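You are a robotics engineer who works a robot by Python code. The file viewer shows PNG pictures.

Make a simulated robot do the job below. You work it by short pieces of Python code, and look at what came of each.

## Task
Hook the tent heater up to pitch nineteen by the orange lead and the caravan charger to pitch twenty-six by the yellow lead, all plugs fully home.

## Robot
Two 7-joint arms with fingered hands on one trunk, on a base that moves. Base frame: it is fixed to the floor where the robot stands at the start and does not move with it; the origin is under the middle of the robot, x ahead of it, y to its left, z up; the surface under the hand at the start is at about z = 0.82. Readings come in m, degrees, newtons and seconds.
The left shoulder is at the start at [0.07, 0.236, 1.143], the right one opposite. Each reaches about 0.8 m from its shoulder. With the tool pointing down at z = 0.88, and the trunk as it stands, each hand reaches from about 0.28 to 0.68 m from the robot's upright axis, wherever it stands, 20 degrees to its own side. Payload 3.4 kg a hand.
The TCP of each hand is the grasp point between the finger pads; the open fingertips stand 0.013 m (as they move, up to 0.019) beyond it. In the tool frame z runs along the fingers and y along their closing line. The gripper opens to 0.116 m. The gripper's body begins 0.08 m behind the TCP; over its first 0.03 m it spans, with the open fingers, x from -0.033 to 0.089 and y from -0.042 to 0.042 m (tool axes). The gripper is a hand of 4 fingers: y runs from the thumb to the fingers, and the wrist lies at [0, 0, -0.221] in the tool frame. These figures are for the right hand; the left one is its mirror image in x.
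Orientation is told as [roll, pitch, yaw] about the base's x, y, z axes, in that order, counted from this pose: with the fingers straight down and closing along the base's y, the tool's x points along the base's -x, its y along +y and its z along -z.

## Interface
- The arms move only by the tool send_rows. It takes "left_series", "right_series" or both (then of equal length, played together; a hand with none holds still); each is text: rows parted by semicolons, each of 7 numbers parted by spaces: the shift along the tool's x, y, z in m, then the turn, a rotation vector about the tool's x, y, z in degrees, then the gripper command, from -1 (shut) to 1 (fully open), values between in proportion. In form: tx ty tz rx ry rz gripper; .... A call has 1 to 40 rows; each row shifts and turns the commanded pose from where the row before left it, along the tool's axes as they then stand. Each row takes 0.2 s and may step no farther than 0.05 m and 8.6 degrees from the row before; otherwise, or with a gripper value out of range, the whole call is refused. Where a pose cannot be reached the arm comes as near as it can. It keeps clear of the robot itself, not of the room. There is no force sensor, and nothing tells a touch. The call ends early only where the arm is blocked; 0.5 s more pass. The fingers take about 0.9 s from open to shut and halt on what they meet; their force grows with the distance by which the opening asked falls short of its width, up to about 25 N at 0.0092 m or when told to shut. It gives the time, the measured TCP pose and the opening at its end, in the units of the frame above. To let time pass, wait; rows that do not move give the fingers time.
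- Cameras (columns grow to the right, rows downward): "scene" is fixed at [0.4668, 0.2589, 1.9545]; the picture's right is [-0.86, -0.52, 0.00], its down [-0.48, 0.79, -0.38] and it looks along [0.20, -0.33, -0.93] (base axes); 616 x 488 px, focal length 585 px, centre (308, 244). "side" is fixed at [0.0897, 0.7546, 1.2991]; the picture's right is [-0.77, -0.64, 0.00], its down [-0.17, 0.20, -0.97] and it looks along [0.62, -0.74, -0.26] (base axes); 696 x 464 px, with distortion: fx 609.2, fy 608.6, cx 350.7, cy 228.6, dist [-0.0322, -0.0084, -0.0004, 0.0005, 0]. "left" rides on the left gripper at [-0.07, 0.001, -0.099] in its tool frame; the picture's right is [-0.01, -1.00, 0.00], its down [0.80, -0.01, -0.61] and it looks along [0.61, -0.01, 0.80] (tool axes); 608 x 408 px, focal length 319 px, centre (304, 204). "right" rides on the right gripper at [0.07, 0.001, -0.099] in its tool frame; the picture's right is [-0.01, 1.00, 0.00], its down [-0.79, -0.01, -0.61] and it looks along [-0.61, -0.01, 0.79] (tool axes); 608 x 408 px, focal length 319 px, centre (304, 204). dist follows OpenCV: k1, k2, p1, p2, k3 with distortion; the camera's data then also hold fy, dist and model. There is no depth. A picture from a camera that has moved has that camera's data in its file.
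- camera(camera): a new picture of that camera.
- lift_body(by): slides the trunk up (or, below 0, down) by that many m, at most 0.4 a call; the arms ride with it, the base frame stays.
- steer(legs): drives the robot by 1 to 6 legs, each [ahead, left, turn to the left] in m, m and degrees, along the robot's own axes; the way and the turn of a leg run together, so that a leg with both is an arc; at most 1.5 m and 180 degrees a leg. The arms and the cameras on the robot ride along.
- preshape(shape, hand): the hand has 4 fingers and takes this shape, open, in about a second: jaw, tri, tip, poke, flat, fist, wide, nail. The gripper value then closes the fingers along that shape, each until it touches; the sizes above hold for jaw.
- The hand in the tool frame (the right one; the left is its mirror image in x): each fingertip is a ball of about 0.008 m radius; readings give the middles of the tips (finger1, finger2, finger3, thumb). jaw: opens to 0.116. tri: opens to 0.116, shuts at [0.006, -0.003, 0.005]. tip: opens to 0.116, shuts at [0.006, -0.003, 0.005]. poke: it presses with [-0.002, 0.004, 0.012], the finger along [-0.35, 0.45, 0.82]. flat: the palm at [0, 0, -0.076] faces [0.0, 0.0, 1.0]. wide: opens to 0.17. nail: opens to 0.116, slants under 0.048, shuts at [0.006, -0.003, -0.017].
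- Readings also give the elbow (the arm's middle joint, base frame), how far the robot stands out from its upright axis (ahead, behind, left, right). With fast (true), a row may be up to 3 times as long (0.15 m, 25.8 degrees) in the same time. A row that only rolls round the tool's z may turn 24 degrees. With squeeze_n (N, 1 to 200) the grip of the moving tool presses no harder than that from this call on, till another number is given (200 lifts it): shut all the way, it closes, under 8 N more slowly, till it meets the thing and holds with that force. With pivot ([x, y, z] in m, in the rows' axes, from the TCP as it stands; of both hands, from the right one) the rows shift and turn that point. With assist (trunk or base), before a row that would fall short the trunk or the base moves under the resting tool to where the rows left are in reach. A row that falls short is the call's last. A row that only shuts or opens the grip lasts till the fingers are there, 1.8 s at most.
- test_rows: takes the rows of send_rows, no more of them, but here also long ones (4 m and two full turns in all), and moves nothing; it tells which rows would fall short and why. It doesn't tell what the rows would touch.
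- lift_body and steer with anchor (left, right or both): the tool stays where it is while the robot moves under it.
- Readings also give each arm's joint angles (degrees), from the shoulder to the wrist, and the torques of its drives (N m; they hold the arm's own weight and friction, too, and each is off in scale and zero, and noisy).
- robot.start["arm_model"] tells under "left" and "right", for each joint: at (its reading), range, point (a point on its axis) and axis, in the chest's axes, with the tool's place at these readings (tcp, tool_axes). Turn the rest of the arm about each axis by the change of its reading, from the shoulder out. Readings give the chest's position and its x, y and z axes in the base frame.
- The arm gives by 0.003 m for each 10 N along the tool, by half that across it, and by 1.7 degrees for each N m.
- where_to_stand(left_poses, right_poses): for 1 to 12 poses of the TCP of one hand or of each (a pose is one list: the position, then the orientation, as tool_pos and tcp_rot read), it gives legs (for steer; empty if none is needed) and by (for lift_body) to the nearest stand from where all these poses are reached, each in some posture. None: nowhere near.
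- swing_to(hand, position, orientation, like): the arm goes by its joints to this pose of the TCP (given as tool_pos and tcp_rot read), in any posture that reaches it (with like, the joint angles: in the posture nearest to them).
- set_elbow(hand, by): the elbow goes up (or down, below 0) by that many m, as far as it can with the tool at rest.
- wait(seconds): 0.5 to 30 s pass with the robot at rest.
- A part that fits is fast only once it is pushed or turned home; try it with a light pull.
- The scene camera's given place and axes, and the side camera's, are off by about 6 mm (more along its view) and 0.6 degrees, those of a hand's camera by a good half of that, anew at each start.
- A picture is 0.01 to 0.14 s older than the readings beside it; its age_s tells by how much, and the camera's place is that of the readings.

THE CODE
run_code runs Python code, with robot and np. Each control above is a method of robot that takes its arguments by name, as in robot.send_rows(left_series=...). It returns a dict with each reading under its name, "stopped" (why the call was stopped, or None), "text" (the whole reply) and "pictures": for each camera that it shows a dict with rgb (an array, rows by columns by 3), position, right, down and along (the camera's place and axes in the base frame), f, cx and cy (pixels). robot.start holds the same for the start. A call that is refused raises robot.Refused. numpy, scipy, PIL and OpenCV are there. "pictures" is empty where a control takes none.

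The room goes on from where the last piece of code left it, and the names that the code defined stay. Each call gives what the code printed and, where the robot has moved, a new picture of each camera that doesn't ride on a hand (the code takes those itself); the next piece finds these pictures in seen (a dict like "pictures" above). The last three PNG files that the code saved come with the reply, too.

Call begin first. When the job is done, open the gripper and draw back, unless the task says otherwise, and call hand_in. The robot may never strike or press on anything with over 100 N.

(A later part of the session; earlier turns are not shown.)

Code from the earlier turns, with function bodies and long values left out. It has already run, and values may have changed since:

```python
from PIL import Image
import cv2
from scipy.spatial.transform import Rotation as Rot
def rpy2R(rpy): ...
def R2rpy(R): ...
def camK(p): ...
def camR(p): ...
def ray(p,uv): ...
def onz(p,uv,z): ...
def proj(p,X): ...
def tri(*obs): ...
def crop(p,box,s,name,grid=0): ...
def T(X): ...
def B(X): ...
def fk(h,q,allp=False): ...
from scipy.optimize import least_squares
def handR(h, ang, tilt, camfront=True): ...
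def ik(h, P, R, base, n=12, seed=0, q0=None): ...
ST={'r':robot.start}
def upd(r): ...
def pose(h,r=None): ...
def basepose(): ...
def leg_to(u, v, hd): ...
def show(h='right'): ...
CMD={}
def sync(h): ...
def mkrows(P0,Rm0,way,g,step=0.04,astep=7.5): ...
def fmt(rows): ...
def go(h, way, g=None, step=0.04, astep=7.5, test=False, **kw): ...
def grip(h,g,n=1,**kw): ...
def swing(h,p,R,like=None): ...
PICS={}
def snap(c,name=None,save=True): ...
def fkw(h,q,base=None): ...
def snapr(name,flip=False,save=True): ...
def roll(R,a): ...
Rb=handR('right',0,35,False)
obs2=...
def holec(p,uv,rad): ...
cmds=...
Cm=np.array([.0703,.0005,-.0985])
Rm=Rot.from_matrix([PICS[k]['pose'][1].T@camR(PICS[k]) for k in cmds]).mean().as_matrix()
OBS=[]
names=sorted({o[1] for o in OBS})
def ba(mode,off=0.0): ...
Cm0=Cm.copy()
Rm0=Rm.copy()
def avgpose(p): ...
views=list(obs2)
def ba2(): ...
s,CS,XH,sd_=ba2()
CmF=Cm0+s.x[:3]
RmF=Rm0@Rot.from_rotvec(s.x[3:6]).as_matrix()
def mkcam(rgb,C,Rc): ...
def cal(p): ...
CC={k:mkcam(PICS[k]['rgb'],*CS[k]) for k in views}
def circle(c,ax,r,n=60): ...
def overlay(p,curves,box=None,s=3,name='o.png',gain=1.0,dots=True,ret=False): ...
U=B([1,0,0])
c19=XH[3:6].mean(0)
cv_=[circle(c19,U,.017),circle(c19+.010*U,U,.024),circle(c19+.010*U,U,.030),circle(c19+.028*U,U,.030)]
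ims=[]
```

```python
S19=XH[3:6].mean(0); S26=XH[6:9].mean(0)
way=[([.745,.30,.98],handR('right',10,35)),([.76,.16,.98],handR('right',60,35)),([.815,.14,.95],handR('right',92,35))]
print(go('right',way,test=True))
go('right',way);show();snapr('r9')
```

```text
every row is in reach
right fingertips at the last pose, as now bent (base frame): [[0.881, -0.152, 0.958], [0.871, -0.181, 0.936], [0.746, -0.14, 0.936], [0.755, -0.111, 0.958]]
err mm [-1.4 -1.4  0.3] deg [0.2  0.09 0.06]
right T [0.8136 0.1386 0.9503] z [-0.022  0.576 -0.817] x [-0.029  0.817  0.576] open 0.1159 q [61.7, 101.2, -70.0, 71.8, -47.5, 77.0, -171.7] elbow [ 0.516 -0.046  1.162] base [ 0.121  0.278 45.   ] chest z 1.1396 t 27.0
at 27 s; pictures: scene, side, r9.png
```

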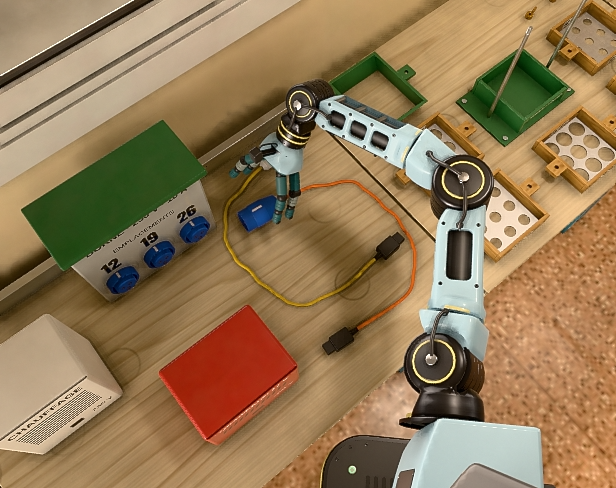

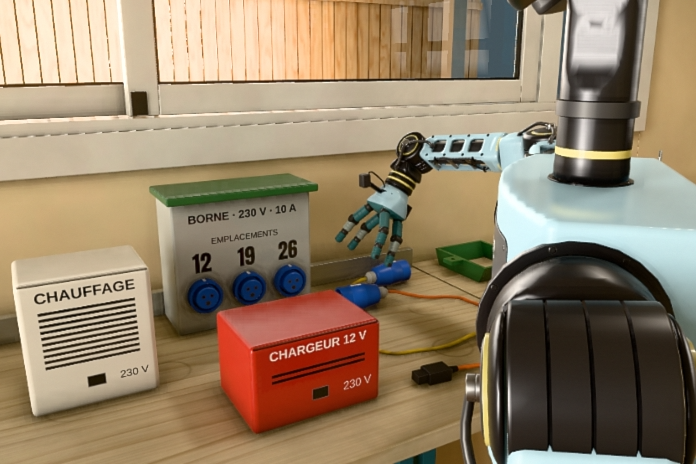

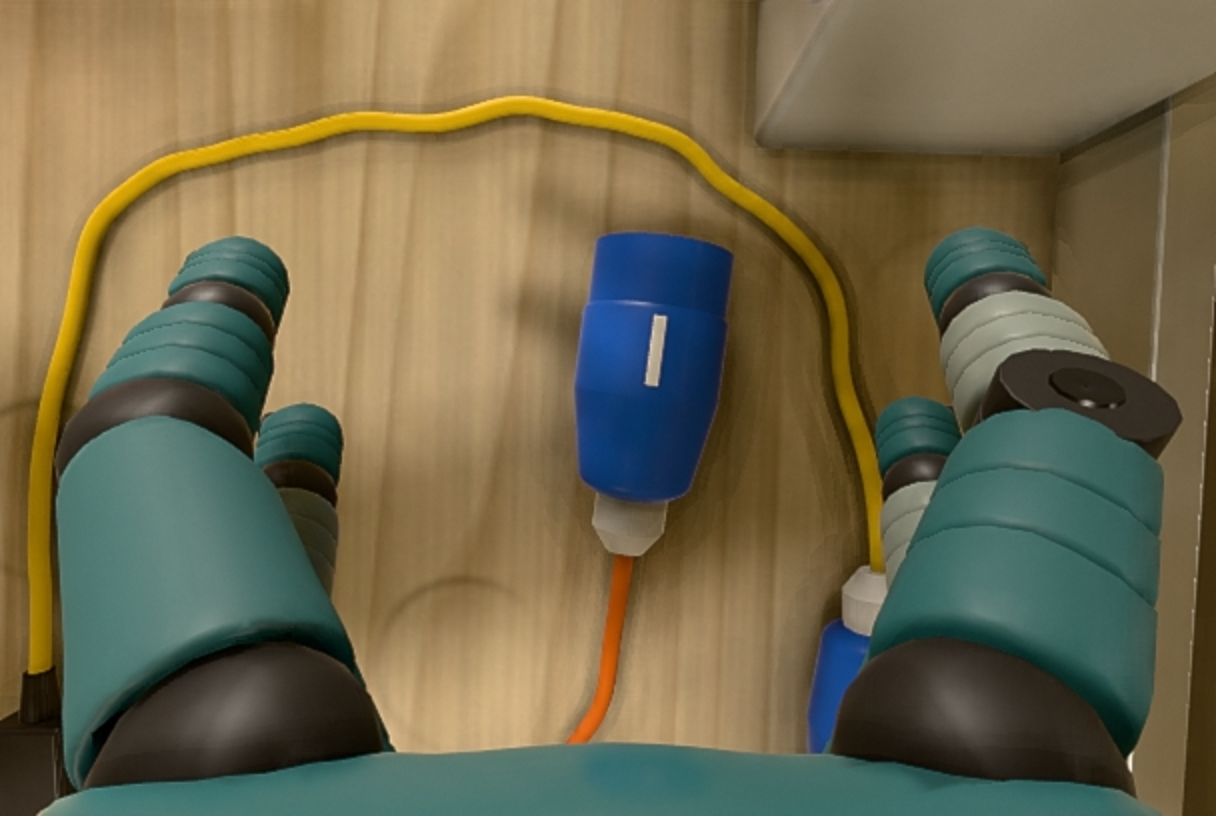

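```python
from scipy import ndimage as ndi
def blue_edges(p,seed,box=None,th=None):
    a=p['rgb'].astype(float); f=a[...,2]-np.maximum(a[...,0],a[...,1]*1.0)
    big=cv2.resize(f,None,fx=4,fy=4,interpolation=cv2.INTER_CUBIC)
    m=(big>(th if th is not None else 5))
    lab,n=ndi.label(m); l=lab[int(seed[1]*4),int(seed[0]*4)]; assert l>0
    m=ndi.binary_fill_holes(lab==l).astype(np.uint8)
    c=max(cv2.findContours(m,cv2.RETR_EXTERNAL,cv2.CHAIN_APPROX_NONE)[0],key=len)[:,0].astype(float)
    c=(c+.5)/4-.5; c=c[::8]
    H,W=f.shape; return c[(c[:,0]>1)&(c[:,1]>1)&(c[:,0]<W-2)&(c[:,1]<H-2)]
def hulldist(pts,poly):
    hull=cv2.convexHull(poly.astype(np.float32),returnPoints=False)[:,0]; h=poly[hull]
    a=h; b=np.roll(h,-1,0); e=b-a; L=np.linalg.norm(e,axis=1); ok=L>1e-6
    n=np.c_[e[:,1],-e[:,0]][ok]/L[ok,None]; a=a[ok]
    if ((h.mean(0)-a)*n).sum(1).mean()>0: n=-n
    return (pts@n.T-(a*n).sum(1)).max(1)
def dirv(yaw,pit=0): 
    y,p=np.radians([yaw,pit]); return B([np.cos(y)*np.cos(p),np.sin(y)*np.cos(p),np.sin(p)])
def plugcirc(F,d,sh,n=48):
    r1,l1,r2,l2,r3,l3=sh
    return [circle(F-d*l,d,r,n) for l,r in [(0,r1),(l1,r2),(l2,r2),(l3,r3)]]
CC['r9']=cal(PICS['r9'])
seeds={'r2':(105,88),'r3':(35,80),'r4':(8,70),'r8':(590,160),'r9':(315,200)}
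E={k:blue_edges(CC[k],sd0) for k,sd0 in seeds.items()}
def f(x):
    F=B(x[:3]);d=dirv(x[3],x[4]); P=np.vstack(plugcirc(F,d,x[5:11]))
    return np.concatenate([hulldist(E[k],proj(CC[k],P)) for k in E])
x0=np.array([.83,.19,.848,85,0,.024,.024,.0255,.05,.018,.09])
s=least_squares(f,x0,loss='cauchy',f_scale=1.5,x_scale=[.001]*3+[1,1]+[.001]*6)
s=least_squares(f,s.x,loss='cauchy',f_scale=.5,x_scale=[.001]*3+[1,1]+[.001]*6)
print(s.x,np.median(np.abs(s.fun))); xo=s.x
F=B(xo[:3]);d=dirv(xo[3],xo[4])
ims=[]
for k in ['r2','r3','r9']:
    u,v=proj(CC[k],F-.04*d).astype(int); ims.append(overlay(CC[k],plugcirc(F,d,xo[5:]),(u-85,v-85,u+85,v+85),3,gain=1.3,ret=True))
Image.fromarray(np.hstack(ims)).save('o.png')
print('mark',[ (T(x),e) for x,e in [tri((CC['r2'],(124,109)),(CC['r3'],(54.5,115.5)),(CC['r8'],(578,132)),(CC['r9'],(330,158))),tri((CC['r2'],(101,103)),(CC['r3'],(15.5,109)),(CC['r9'],(325.7,192.5)))]])
```

```text
[ 0.8321  0.1861  0.8461 84.0023 -0.4895  0.0237  0.0364  0.0254  0.0507  0.019   0.0853] 0.582565896184235
mark [(array([0.8299, 0.1595, 0.8717]), [array([-0.9, -0.3]), array([-0.3, -0.1]), array([-0.8,  0.5]), array([ 1. , -1.2])]), (array([0.8275, 0.1375, 0.8725]), [array([-0.4, -0.4]), array([0.1, 0.2]), array([ 0.5, -0.5])])]
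at 27 s; pictures: o.png
```

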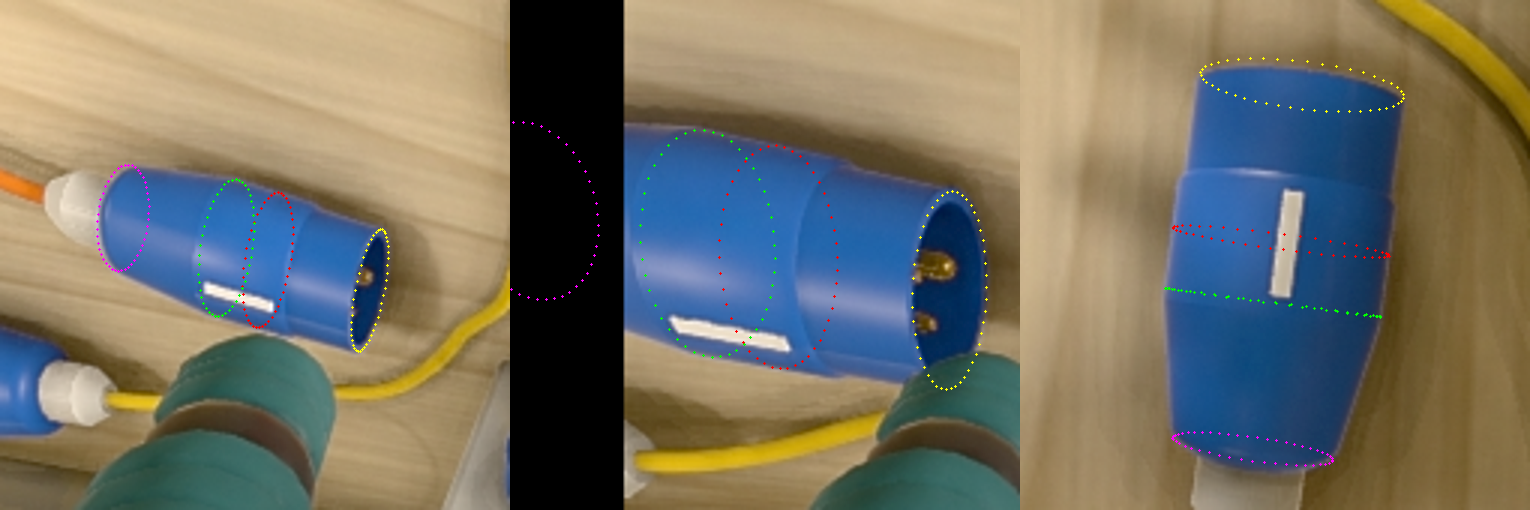

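```python
Fo=B(xo[:3]); do=dirv(84.0)
G=T(Fo-0.050*do); G[2]=0.848; print(G)
Rg=handR('right',84,30)
go('right',[(G+[0,0,.075],Rg)]);show()
grip('right',-0.14,2); snapr('g1'); sdp=snap('side'); crop(sdp,(310,120,470,320),5,'a.png')
grip('right',0.35,2); snapr('g2')
```

```text
[0.8268 0.1364 0.848 ]
err mm [-0.3 -1.9  0.7] deg [ 0.13  0.25 -0.15]
right T [0.8265 0.1345 0.9237] z [ 0.05   0.499 -0.865] x [0.095 0.86  0.502] open 0.1159 q [59.0, 101.2, -70.8, 74.4, -52.2, 69.8, -162.7] elbow [ 0.519 -0.046  1.162] base [ 0.121  0.278 45.   ] chest z 1.1396 t 27.9
opening 0.0493 [[0.0188, 0.0329, 0.005], [-0.0193, 0.0322, 0.0037], [-0.0186, -0.032, 0.0029], [0.0189, -0.0325, 0.0056]]
opening 0.078 [[0.0178, 0.047, 0.0045], [-0.019, 0.047, 0.0047], [-0.0193, -0.0472, 0.0057], [0.019, -0.047, 0.0052]]
at 31 s; pictures: scene, side, g1.png, a.png, g2.png
```

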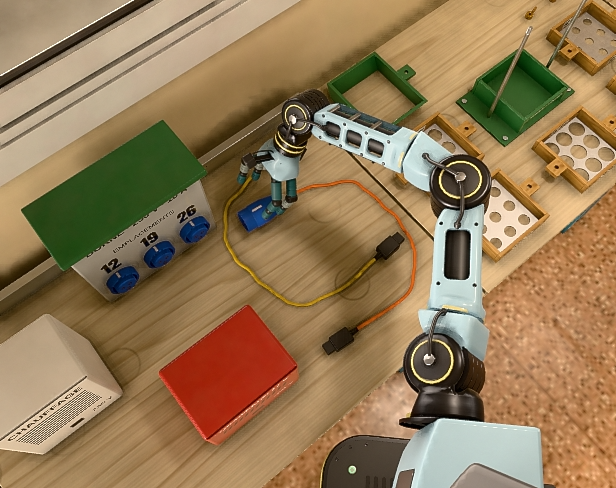

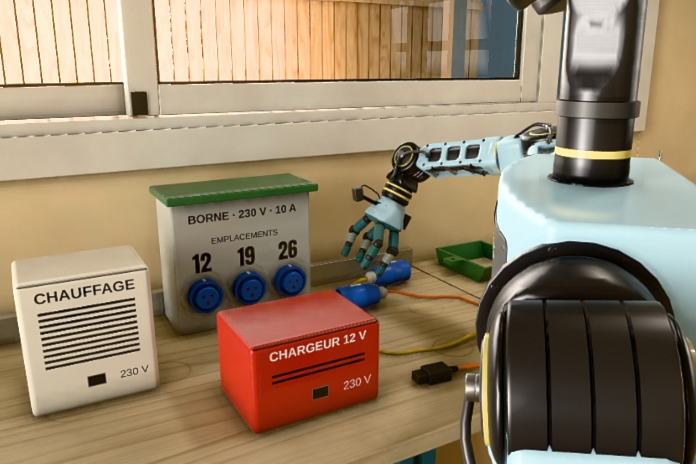

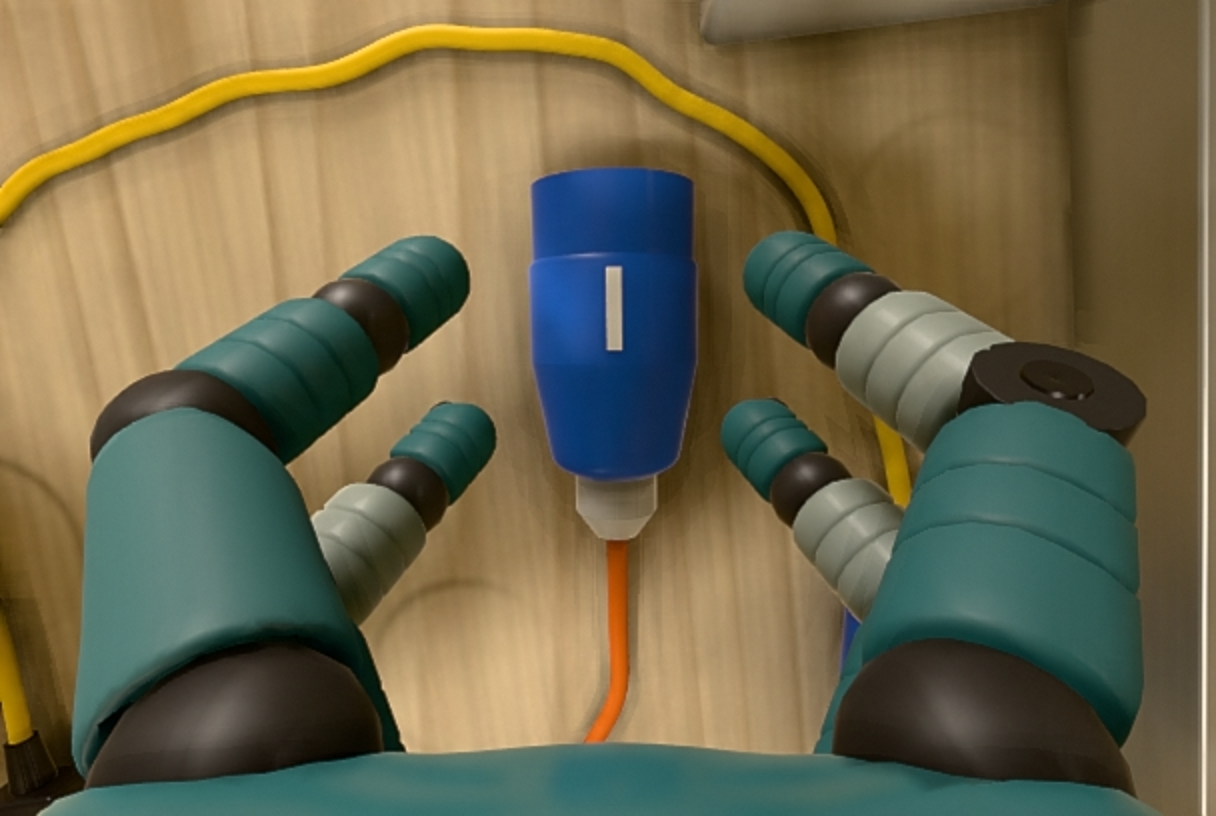

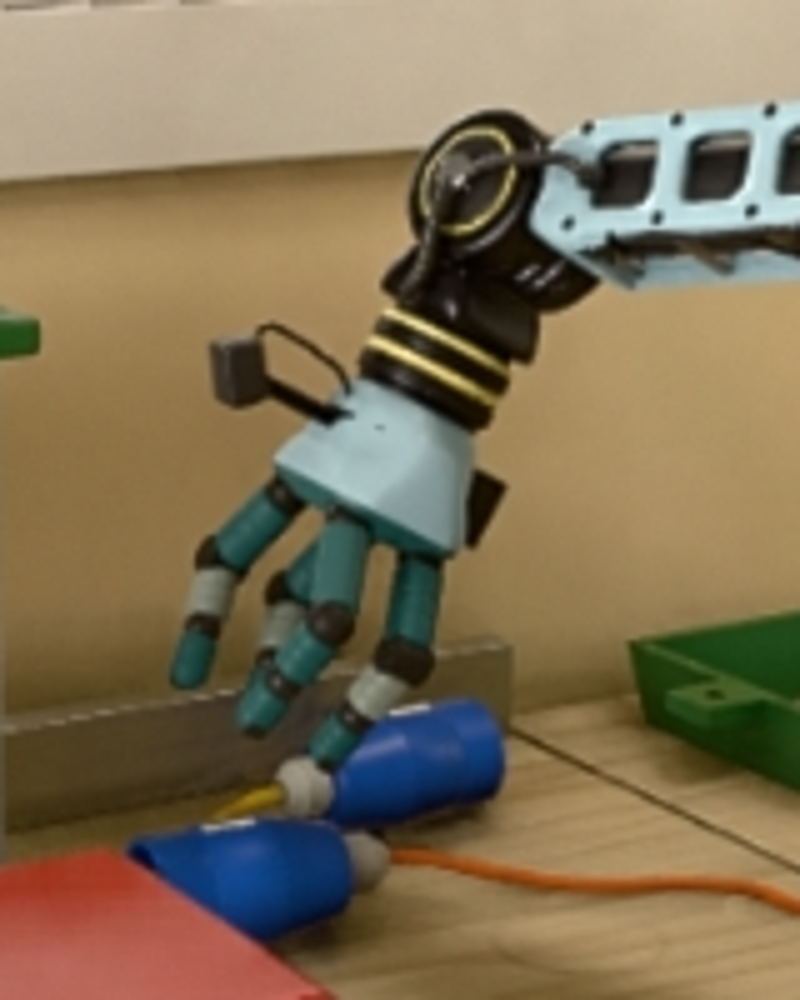

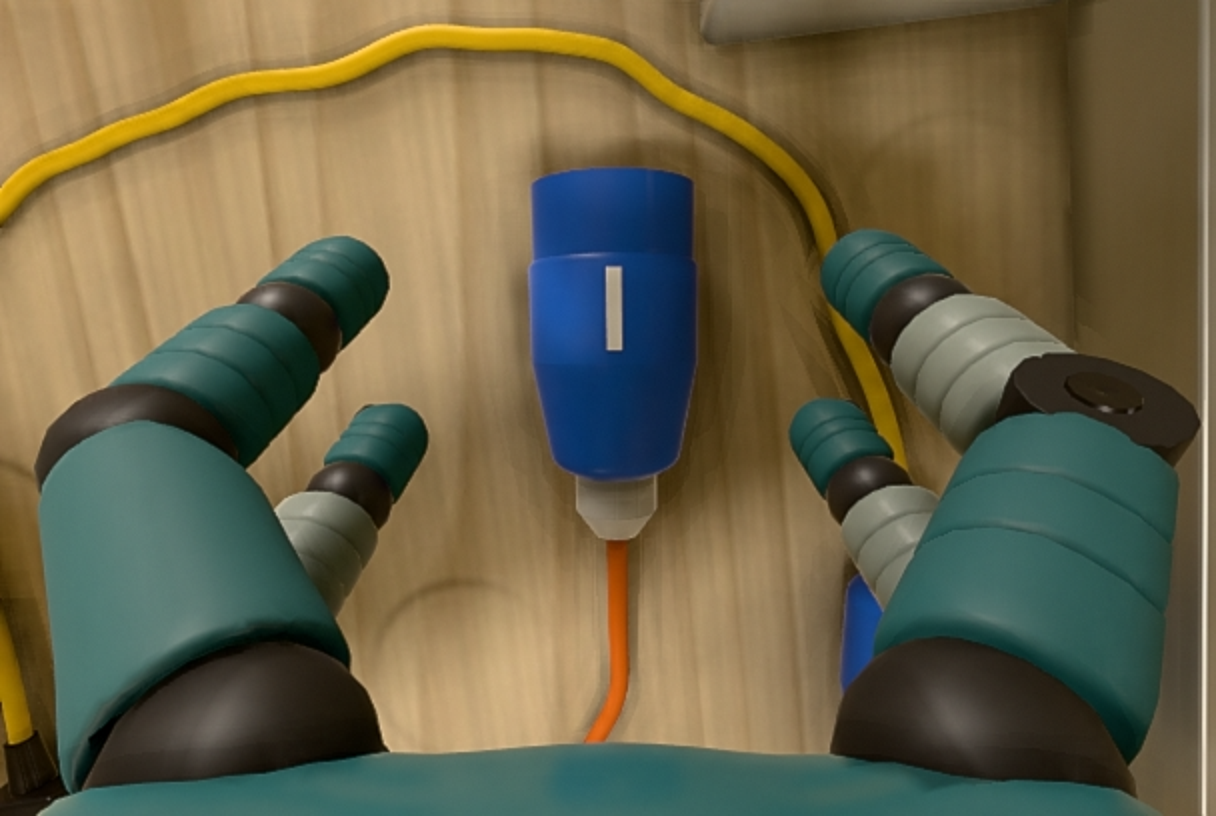

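```python
CC['g2']=cal(PICS['g2'])
E2={k:E[k] for k in ['r2','r3','r9']}; E2['g2']=blue_edges(CC['g2'],(295,180))
SH=np.array([.0237,.024,.0255,.051,.019,.085])
def fitplug(c,e,F0,yaw0,pit0=0,zfix=None,pitsig=3):
    def f(x):
        P=np.vstack(plugcirc(B(x[:3]),dirv(x[3],x[4]),SH))
        return np.r_[hulldist(e,proj(c,P)),(x[4]-pit0)/pitsig,0 if zfix is None else (x[2]-zfix)*3000]
    s=least_squares(f,np.r_[F0,yaw0,pit0],loss='cauchy',f_scale=2,x_scale=[.001]*3+[1,1])
    s=least_squares(f,s.x,loss='cauchy',f_scale=.6,x_scale=[.001]*3+[1,1]); return s.x,np.median(np.abs(s.fun))
x,e=fitplug(CC['g2'],E2['g2'],xo[:3],84,zfix=.846); print(x,e)
Pt,Rt=CC['g2']['tool']; print('tool',T(Pt),'cmd',T(CMD['right'][0]))
off=T(CMD['right'][0]-Pt)
G=T(B(x[:3])-.050*dirv(x[3])); G[2]=.848; print(G,off)
```

```text
[ 0.8323  0.1851  0.8459 84.3645 -0.5786] 0.19732415707369455
tool [0.8261 0.1333 0.9235] cmd [0.8268 0.1364 0.923 ]
[0.8274 0.1353 0.848 ] [ 0.0007  0.0031 -0.0005]
at 31 s; pictures: none, as the robot has not moved
```

```python
CMD['right']=(CMD['right'][0]-B([.0003,.0026,-.0003]),CMD['right'][1])
grip('right',0.22,1)
Rg=handR('right',84.2,30)
go('right',[(G+[0,0,.03],Rg)],step=.025); go('right',[(G,Rg)],step=.012); show(); snapr('g3')
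c=cal(PICS['g3']); x3,e=fitplug(c,blue_edges(c,(285,170)),xo[:3],84); print(x3,e)
```

```text
opening 0.0699 [[0.0193, 0.0417, 0.0049], [-0.0191, 0.0426, 0.0054], [-0.018, -0.0428, 0.0056], [0.0195, -0.0435, 0.0045]]
err mm [-0.5 -1.6  1.7] deg [ 0.13  0.25 -0.35]
err mm [-1.5 -0.1  0.2] deg [ 0.13  0.25 -0.35]
right T [0.8259 0.1352 0.8482] z [ 0.05   0.499 -0.865] x [0.095 0.86  0.502] open 0.0706 q [54.7, 96.5, -79.0, 70.4, -45.6, 60.3, -170.9] elbow [ 0.533 -0.035  1.145] base [ 0.121  0.278 45.   ] chest z 1.1396 t 33.8
[ 0.8313  0.1869  0.844  84.2832  0.0186] 0.584046472457274
at 34 s; pictures: scene, side, g3.png
```

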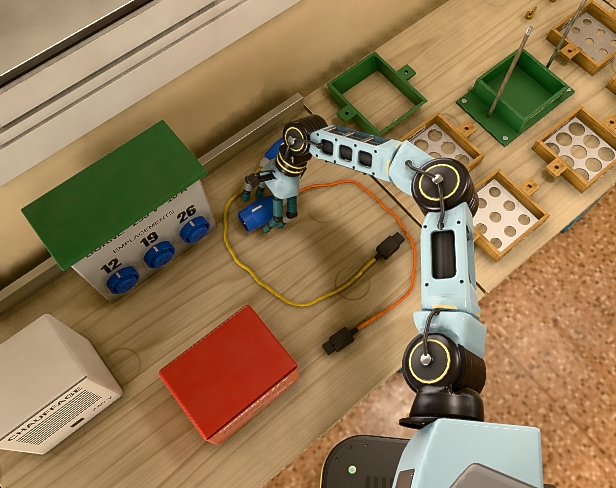

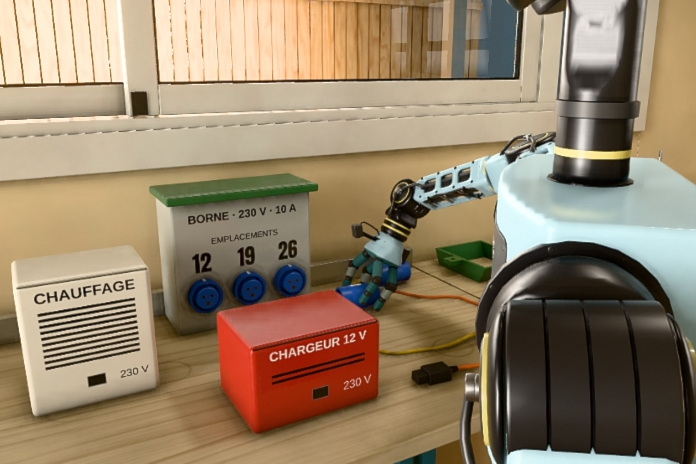

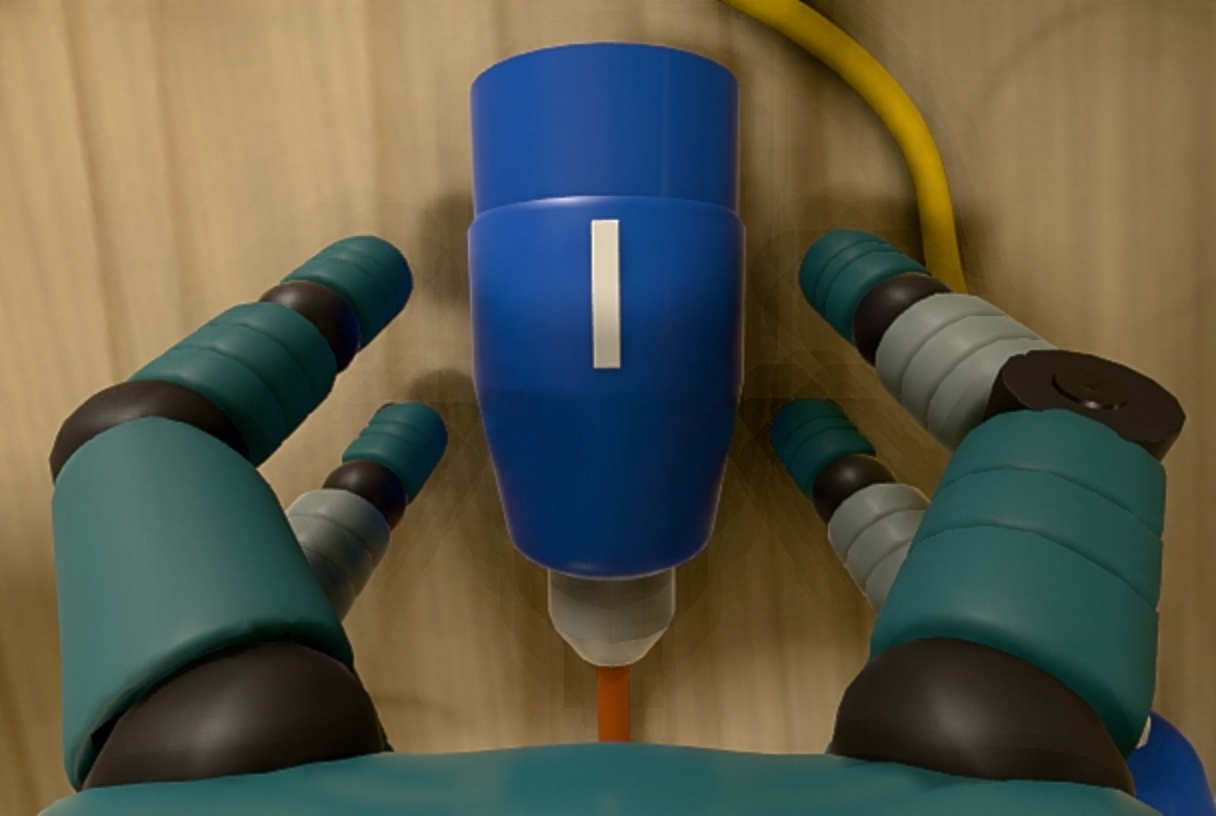

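```python
grip('right',-0.1,1); r=grip('right',-1,2); snapr('g4'); show()
c=cal(PICS['g4']); x4,e=fitplug(c,blue_edges(c,(285,170)),xo[:3],84); print(x4,e)
```

```text
opening 0.0514 [[0.0191, 0.0337, 0.0043], [-0.0192, 0.0336, 0.0049], [-0.0191, -0.032, 0.0046], [0.0188, -0.0341, 0.0052]]
opening 0.0433 [[0.0189, 0.0311, 0.0037], [-0.0196, 0.0283, 0.0038], [-0.0191, -0.0262, 0.0037], [0.0187, -0.0282, 0.0036]]
right T [0.8277 0.1342 0.8482] z [ 0.05   0.499 -0.865] x [0.095 0.86  0.502] open 0.0433 q [54.7, 96.5, -79.1, 70.4, -45.6, 60.2, -170.9] elbow [ 0.532 -0.034  1.144] base [ 0.121  0.278 45.   ] chest z 1.1396 t 36.2
[ 0.8335  0.1861  0.8458 84.0983 -0.0616] 1.279454437333925
at 36 s; pictures: scene, side, g4.png
```

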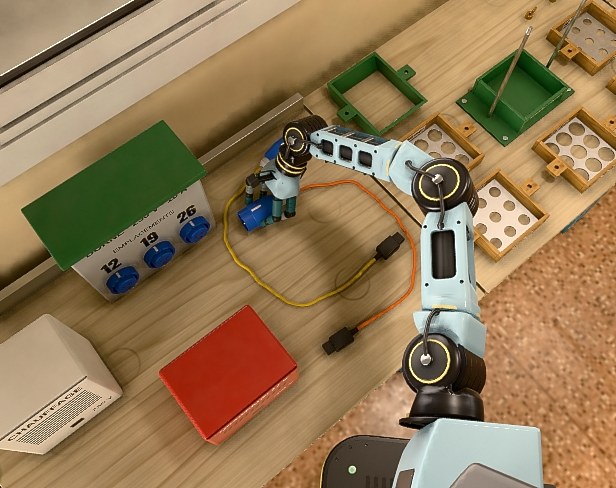

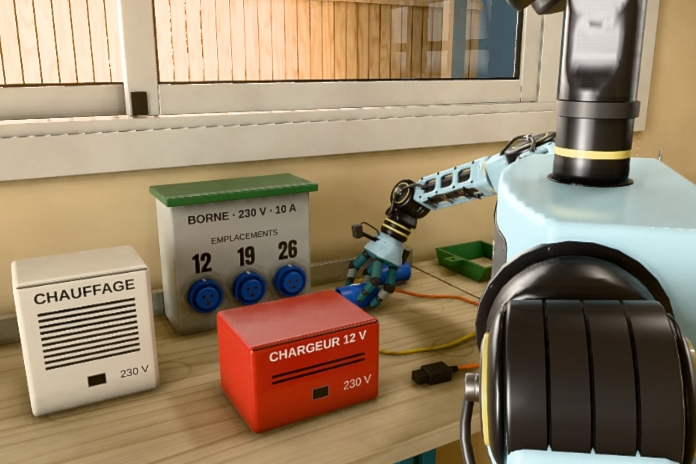

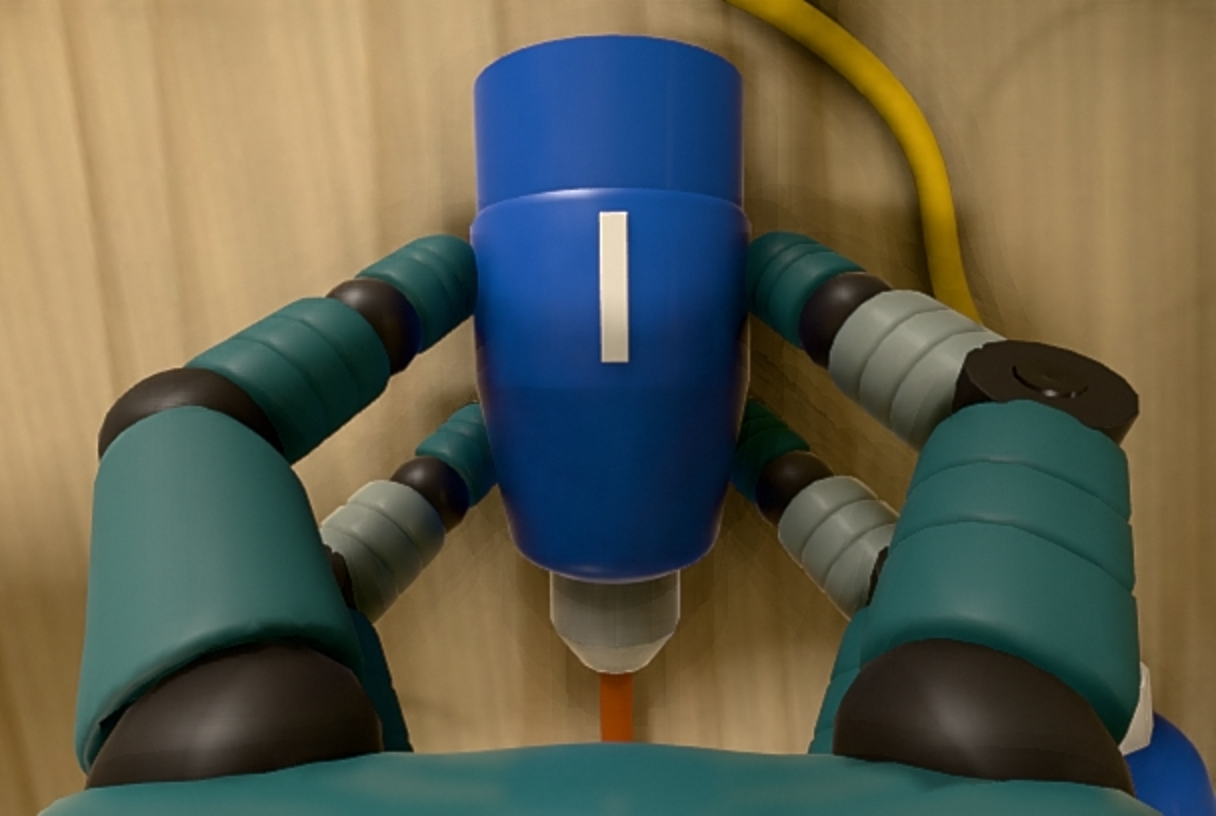

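```python
go('right',[(G+[0,0,.05],Rg)],step=.0125); snapr('g5',save=False)
way=[([.79,.15,.94],handR('right',70,30)),([.755,.24,.94],handR('right',30,30)),([.755,.33,.93],handR('right',5,30)),([.765,.3645,.90],handR('right',0,30))]
print(go('right',way,test=True))
go('right',way,step=.025,astep=6);show();snapr('g6')
```

```text
err mm [-0.6  0.3  0.4] deg [0.12 0.16 0.1 ]
every row is in reach
right fingertips at the last pose, as now bent (base frame): [[0.85, 0.046, 0.907], [0.825, 0.08, 0.892], [0.831, 0.095, 0.892], [0.871, 0.103, 0.907]]
err mm [-0.5  0.1  1.4] deg [ 0.   0.4 -0.1]
right T [0.7645 0.3646 0.9014] z [ 0.494 -0.001 -0.869] x [ 0.869 -0.002  0.494] open 0.0358 q [41.3, 63.3, -40.7, 110.4, -136.9, 94.6, -12.1] elbow [0.584 0.07  1.05 ] base [ 0.121  0.278 45.   ] chest z 1.1398 t 41.6
at 42 s; pictures: scene, side, g6.png
```

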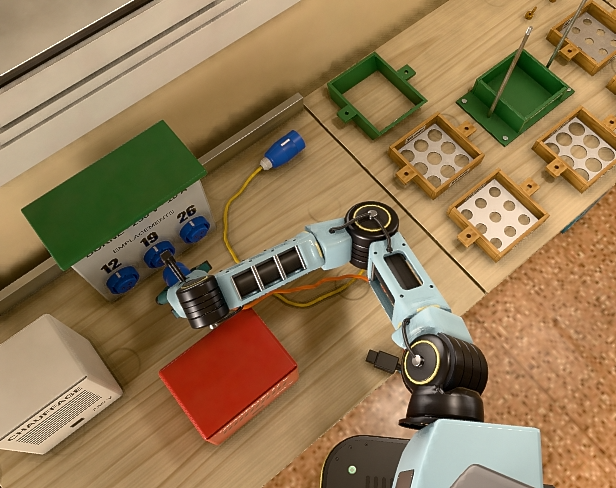

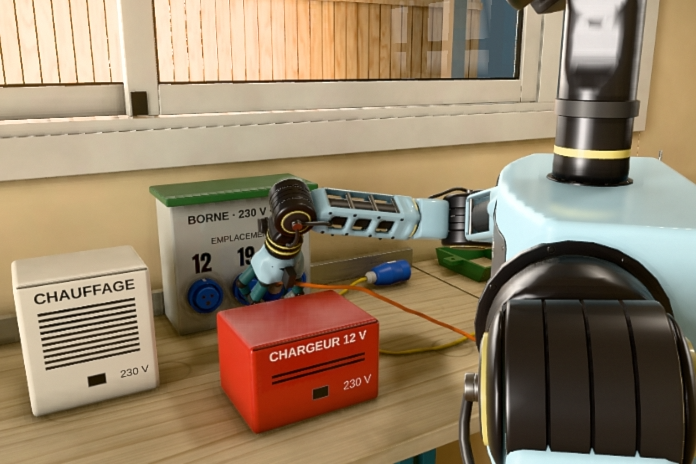

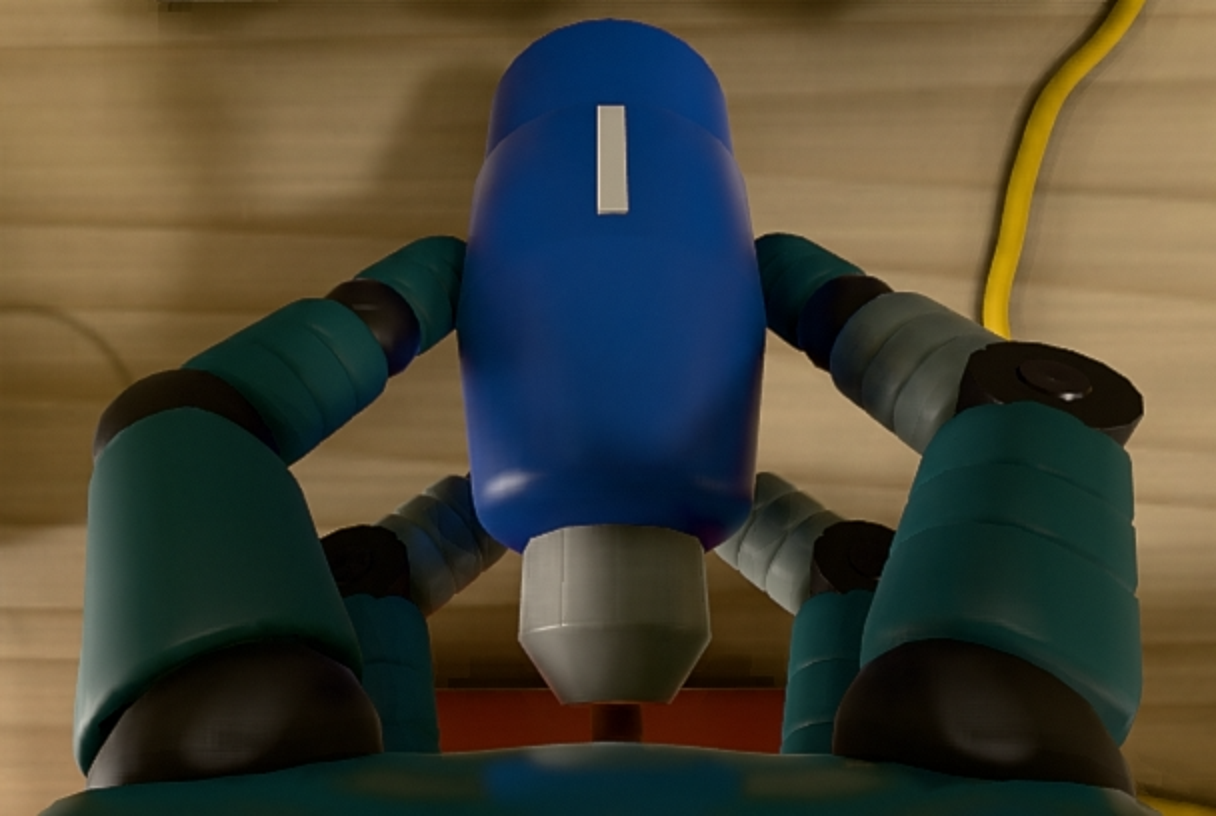

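```python
Image.fromarray(PICS['g5']['rgb']).save('a.png')
crop(seen['scene'],(150,180,480,420),4,'b.png',20)
print(T(onz(seen['scene'],(372,357),.835)),T(onz(seen['scene'],(397,366),.835)))
def plugpieces(F,d,sh,n=64):
    r1,l1,r2,l2,r3,l3=sh
    return [np.vstack([circle(F,d,r1,n),circle(F-d*l1,d,r1,n)]),np.vstack([circle(F-d*l,d,r,n) for l,r in [(l1,r2),(l2,r2),(l3-.003,r3),(l3,r3-.003)]])]
def plugres(c,e,F,d,sh):
    return np.min([hulldist(e,proj(c,P)) for P in plugpieces(F,d,sh)],axis=0)
def blue_edges2(p,seed,th=12):
    a=p['rgb'].astype(float); e=blue_edges(p,seed,th=th)
    # drop points that border on fingers (teal) or on the gland (grey)
    cen=e.mean(0); out=e+(e-cen)/np.linalg.norm(e-cen,axis=1)[:,None]*4
    col=np.array([ndi.map_coordinates(a[...,i],[out[:,1],out[:,0]],order=1,mode='nearest') for i in range(3)]).T
    ok=(col[:,0]>col[:,2]*1.35)&(col[:,0]>col[:,1]*1.08)
    return e[ok]
CC['g3']=cal(PICS['g3'])
E3={k:blue_edges2(CC[k],s_,5) for k,s_ in {'r2':(105,88),'r3':(35,80),'r9':(315,200),'g2':(295,180),'g3':(285,170)}.items()}
ks=list(E3)
def f(x):
    res=[plugres(CC[k],E3[k],B(x[:3]+x[10+3*i:13+3*i]),dirv(x[3],0),x[4:10]) for i,k in enumerate(ks)]
    return np.r_[np.concatenate(res),x[10:]/.0006*2]
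x0=np.r_[xo[:4],.0237,.023,.0255,.051,.019,.087,np.zeros(15)]
s=least_squares(f,x0,loss='cauchy',f_scale=1.,x_scale=[.001]*3+[1]+[.001]*21)
print(s.x[:10],s.x[10:].reshape(-1,3)*1000,np.median(np.abs(s.fun))); SH2=s.x[4:10]
def fitplug2(c,e,F0,yaw0,pit0=0):
    def f(x): return plugres(c,e,B(x[:3]),dirv(x[3],x[4]),SH2)
    s=least_squares(f,np.r_[F0,yaw0,pit0],loss='cauchy',f_scale=3,x_scale=[.001]*3+[1,1])
    s=least_squares(f,s.x,loss='cauchy',f_scale=.7,x_scale=[.001]*3+[1,1]); return s.x,np.median(np.abs(s.fun))
for k,F0,y,p_ in [('g3',xo[:3],84,0),('g4',xo[:3],84,0),('g5',xo[:3]+[0,0,.05],84,-5),('g6',[.815,.3645,.885],0,-25)]:
    c=cal(PICS[k]); x,e=fitplug2(c,blue_edges2(c,(285,170),5),F0,y,p_); print(k,x,e)
overlay(c,plugpieces(B(x[:3]),dirv(x[3],x[4]),SH2),(200,0,420,380),3,'o.png',1.4)
```

```text
[0.4486 0.1657 0.835 ] [0.4057 0.14   0.835 ]
[ 0.8324  0.1852  0.8457 84.2188  0.0241  0.0234  0.0253  0.0528  0.0194  0.0861] [[ 0.0798  0.0634 -0.0179]
 [ 0.0598  0.1446  0.062 ]
 [-0.8514 -0.4352 -0.528 ]
 [ 0.0456 -0.1102  0.218 ]
 [-1.      1.4571 -1.5646]] 0.22061391469679847
g3 [ 0.8314  0.1867  0.8444 84.1405  0.3147] 0.32096612150584747
g4 [ 0.8335  0.1859  0.8451 84.1179 -0.857 ] 0.2793844828474903
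g5 [  0.8319   0.1827   0.8768  84.061  -38.5307] 0.31030750733189905
g6 [  0.8144   0.363    0.8815  -0.868  -35.7128] 0.2668301709016987
at 42 s; pictures: a.png, b.png, o.png
```

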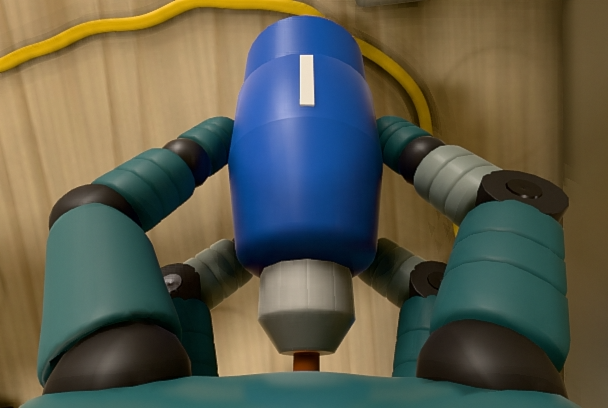

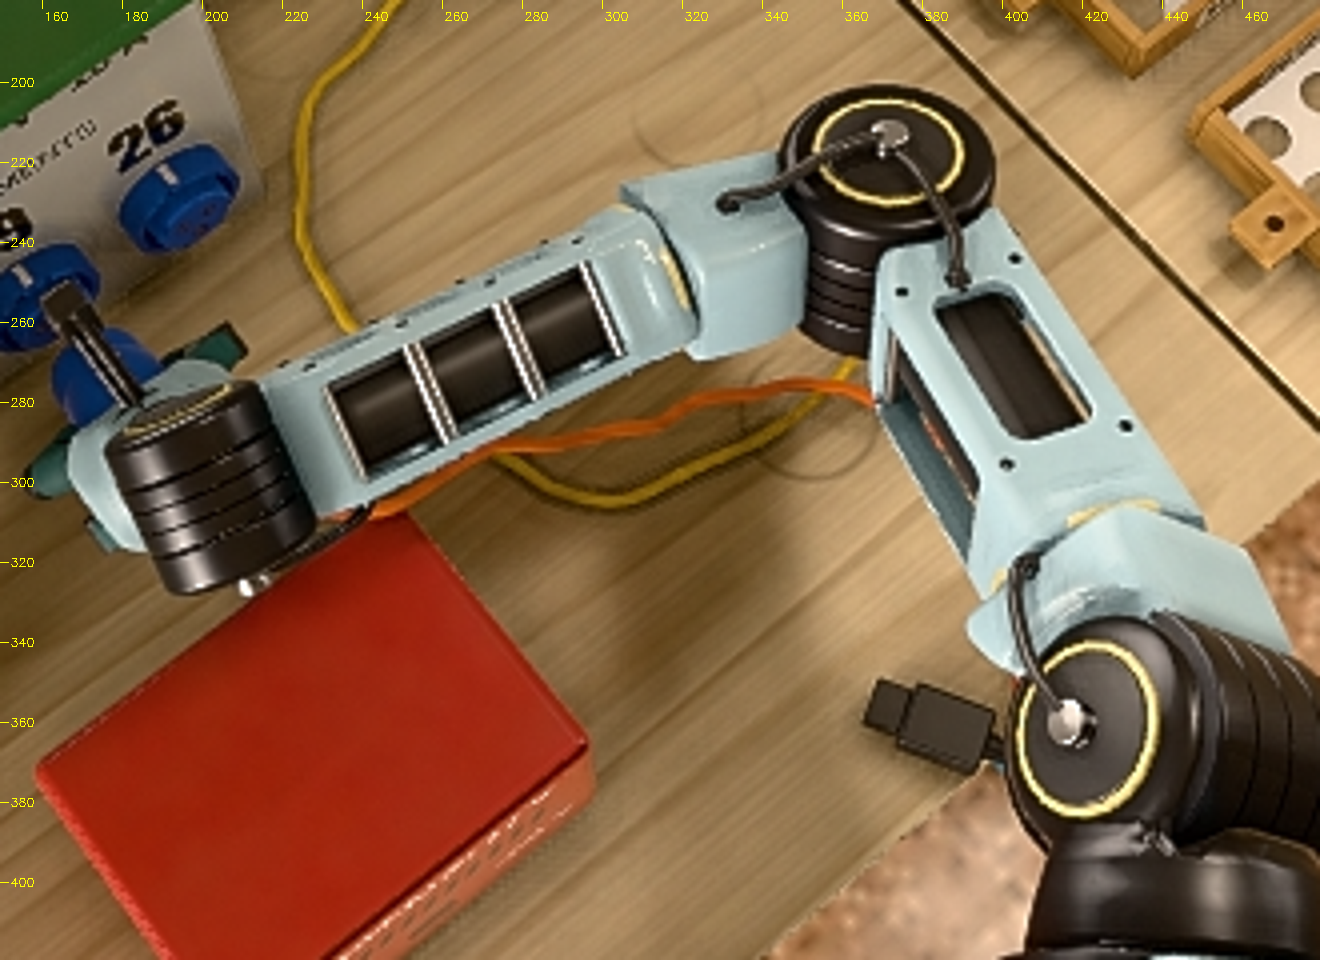

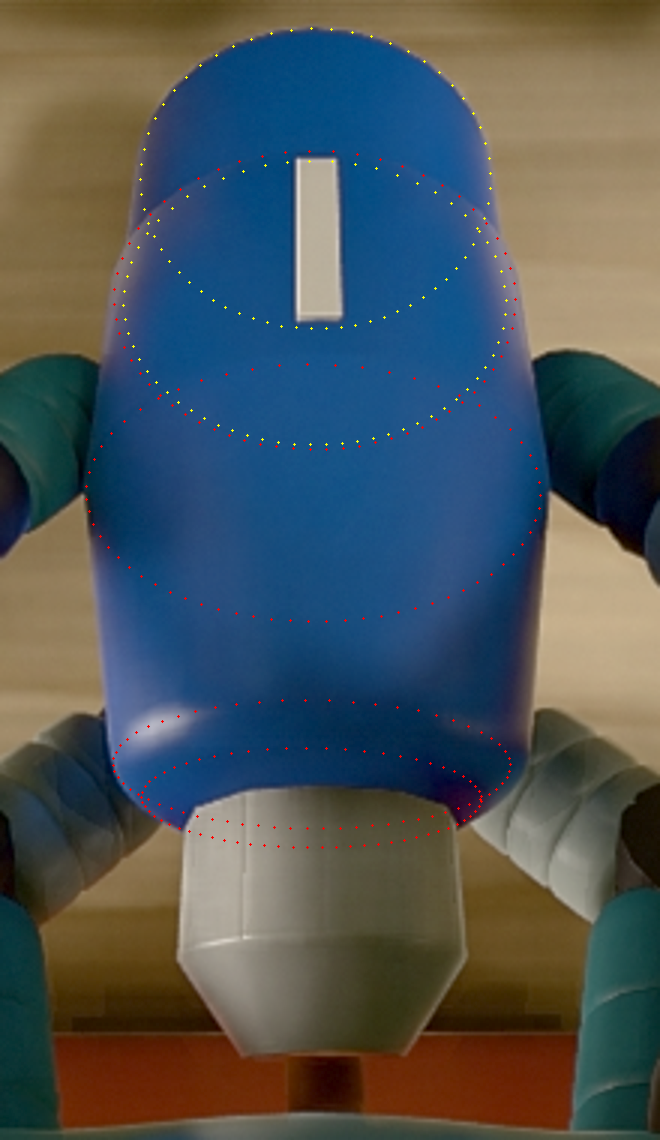

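```python
c=cal(PICS['g6']); Pt,Rt=c['tool']
Fh=Rt.T@(B(x[:3])-Pt); dh=Rt.T@dirv(x[3],x[4]); print(Fh,dh,ST['r']['right_fingertips'])
R40=handR('right',0,40)
pts=np.vstack(plugpieces(R40@Fh,R40@dh,SH2)); print('lowest',pts[:,2].min(),'front',T(pts)[:,0].max())
tips=np.array(ST['r']['right_fingertips'])@R40.T; print(T(tips))
bs=(*basepose(),1.14)
print(ik('right',B([.775,.3645,.852]),R40,bs,n=1,q0=np.array(ST['r']['right_joint angles'])))
r=upd(robot.set_elbow(hand='right',by=0.10)); show()
```

```text
[0.0345 0.0007 0.0411] [0.417  0.0114 0.9088] [[0.0192, 0.0294, 0.0046], [-0.0191, 0.0093, -0.0003], [-0.0183, -0.0079, 0.0004], [0.0189, -0.0295, 0.0034]]
lowest -0.031101118446194075 front 0.06313206272789769
[[ 0.0177 -0.0294  0.0088]
 [-0.0148 -0.0093 -0.012 ]
 [-0.0138  0.0079 -0.0121]
 [ 0.0167  0.0295  0.0095]]
[(21.0, array([  76.,   68.,  -95.,  109., -143.,   77.,    8.]), array([0.59, 0.07, 1.11]))]
right T [0.7649 0.3645 0.9012] z [ 0.495  0.002 -0.869] x [ 0.869 -0.     0.495] open 0.0364 q [97.6, 70.5, -106.7, 110.4, -121.2, 78.7, 0.5] elbow [0.598 0.068 1.146] base [ 0.121  0.278 45.   ] chest z 1.1388 t 43.6
at 44 s; pictures: scene, side
```

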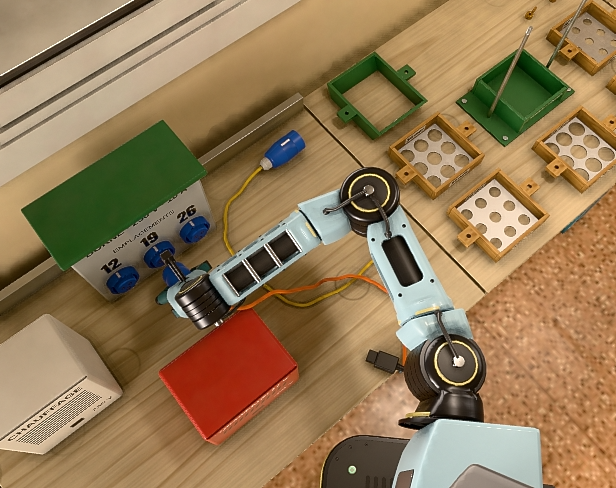

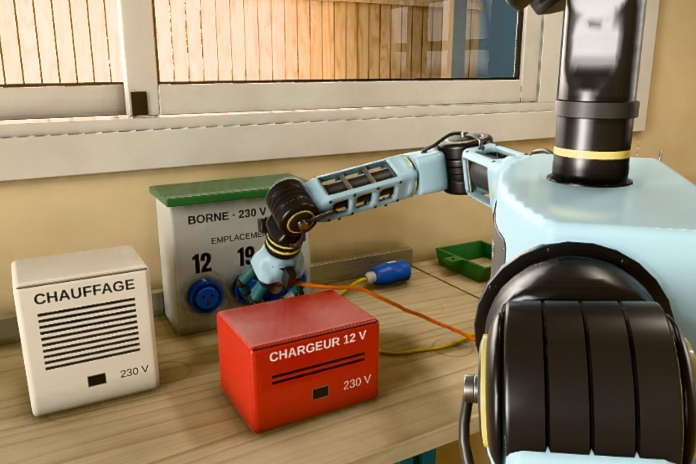

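```python
go('right',[([.772,.3645,.875],R40),([.772,.3645,.851],R40)],step=.008,astep=3);show();snapr('g7')
c=cal(PICS['g7']); x,e=fitplug2(c,blue_edges2(c,(285,170),5),[.825,.3645,.84],0,-25); print(x,e)
```

```text
err mm [-0.5  2.7  1.3] deg [ 0.16  1.3  -0.07]
right T [0.7715 0.3672 0.8523] z [ 0.625  0.001 -0.78 ] x [ 0.78  -0.003  0.625] open 0.0371 q [90.2, 67.5, -110.8, 110.9, -138.0, 74.9, 12.2] elbow [0.599 0.08  1.132] base [ 0.121  0.278 45.   ] chest z 1.1388 t 45.8
[  0.8228   0.3665   0.8411   0.2283 -28.1951] 0.34722144236258146
at 46 s; pictures: scene, side, g7.png
```

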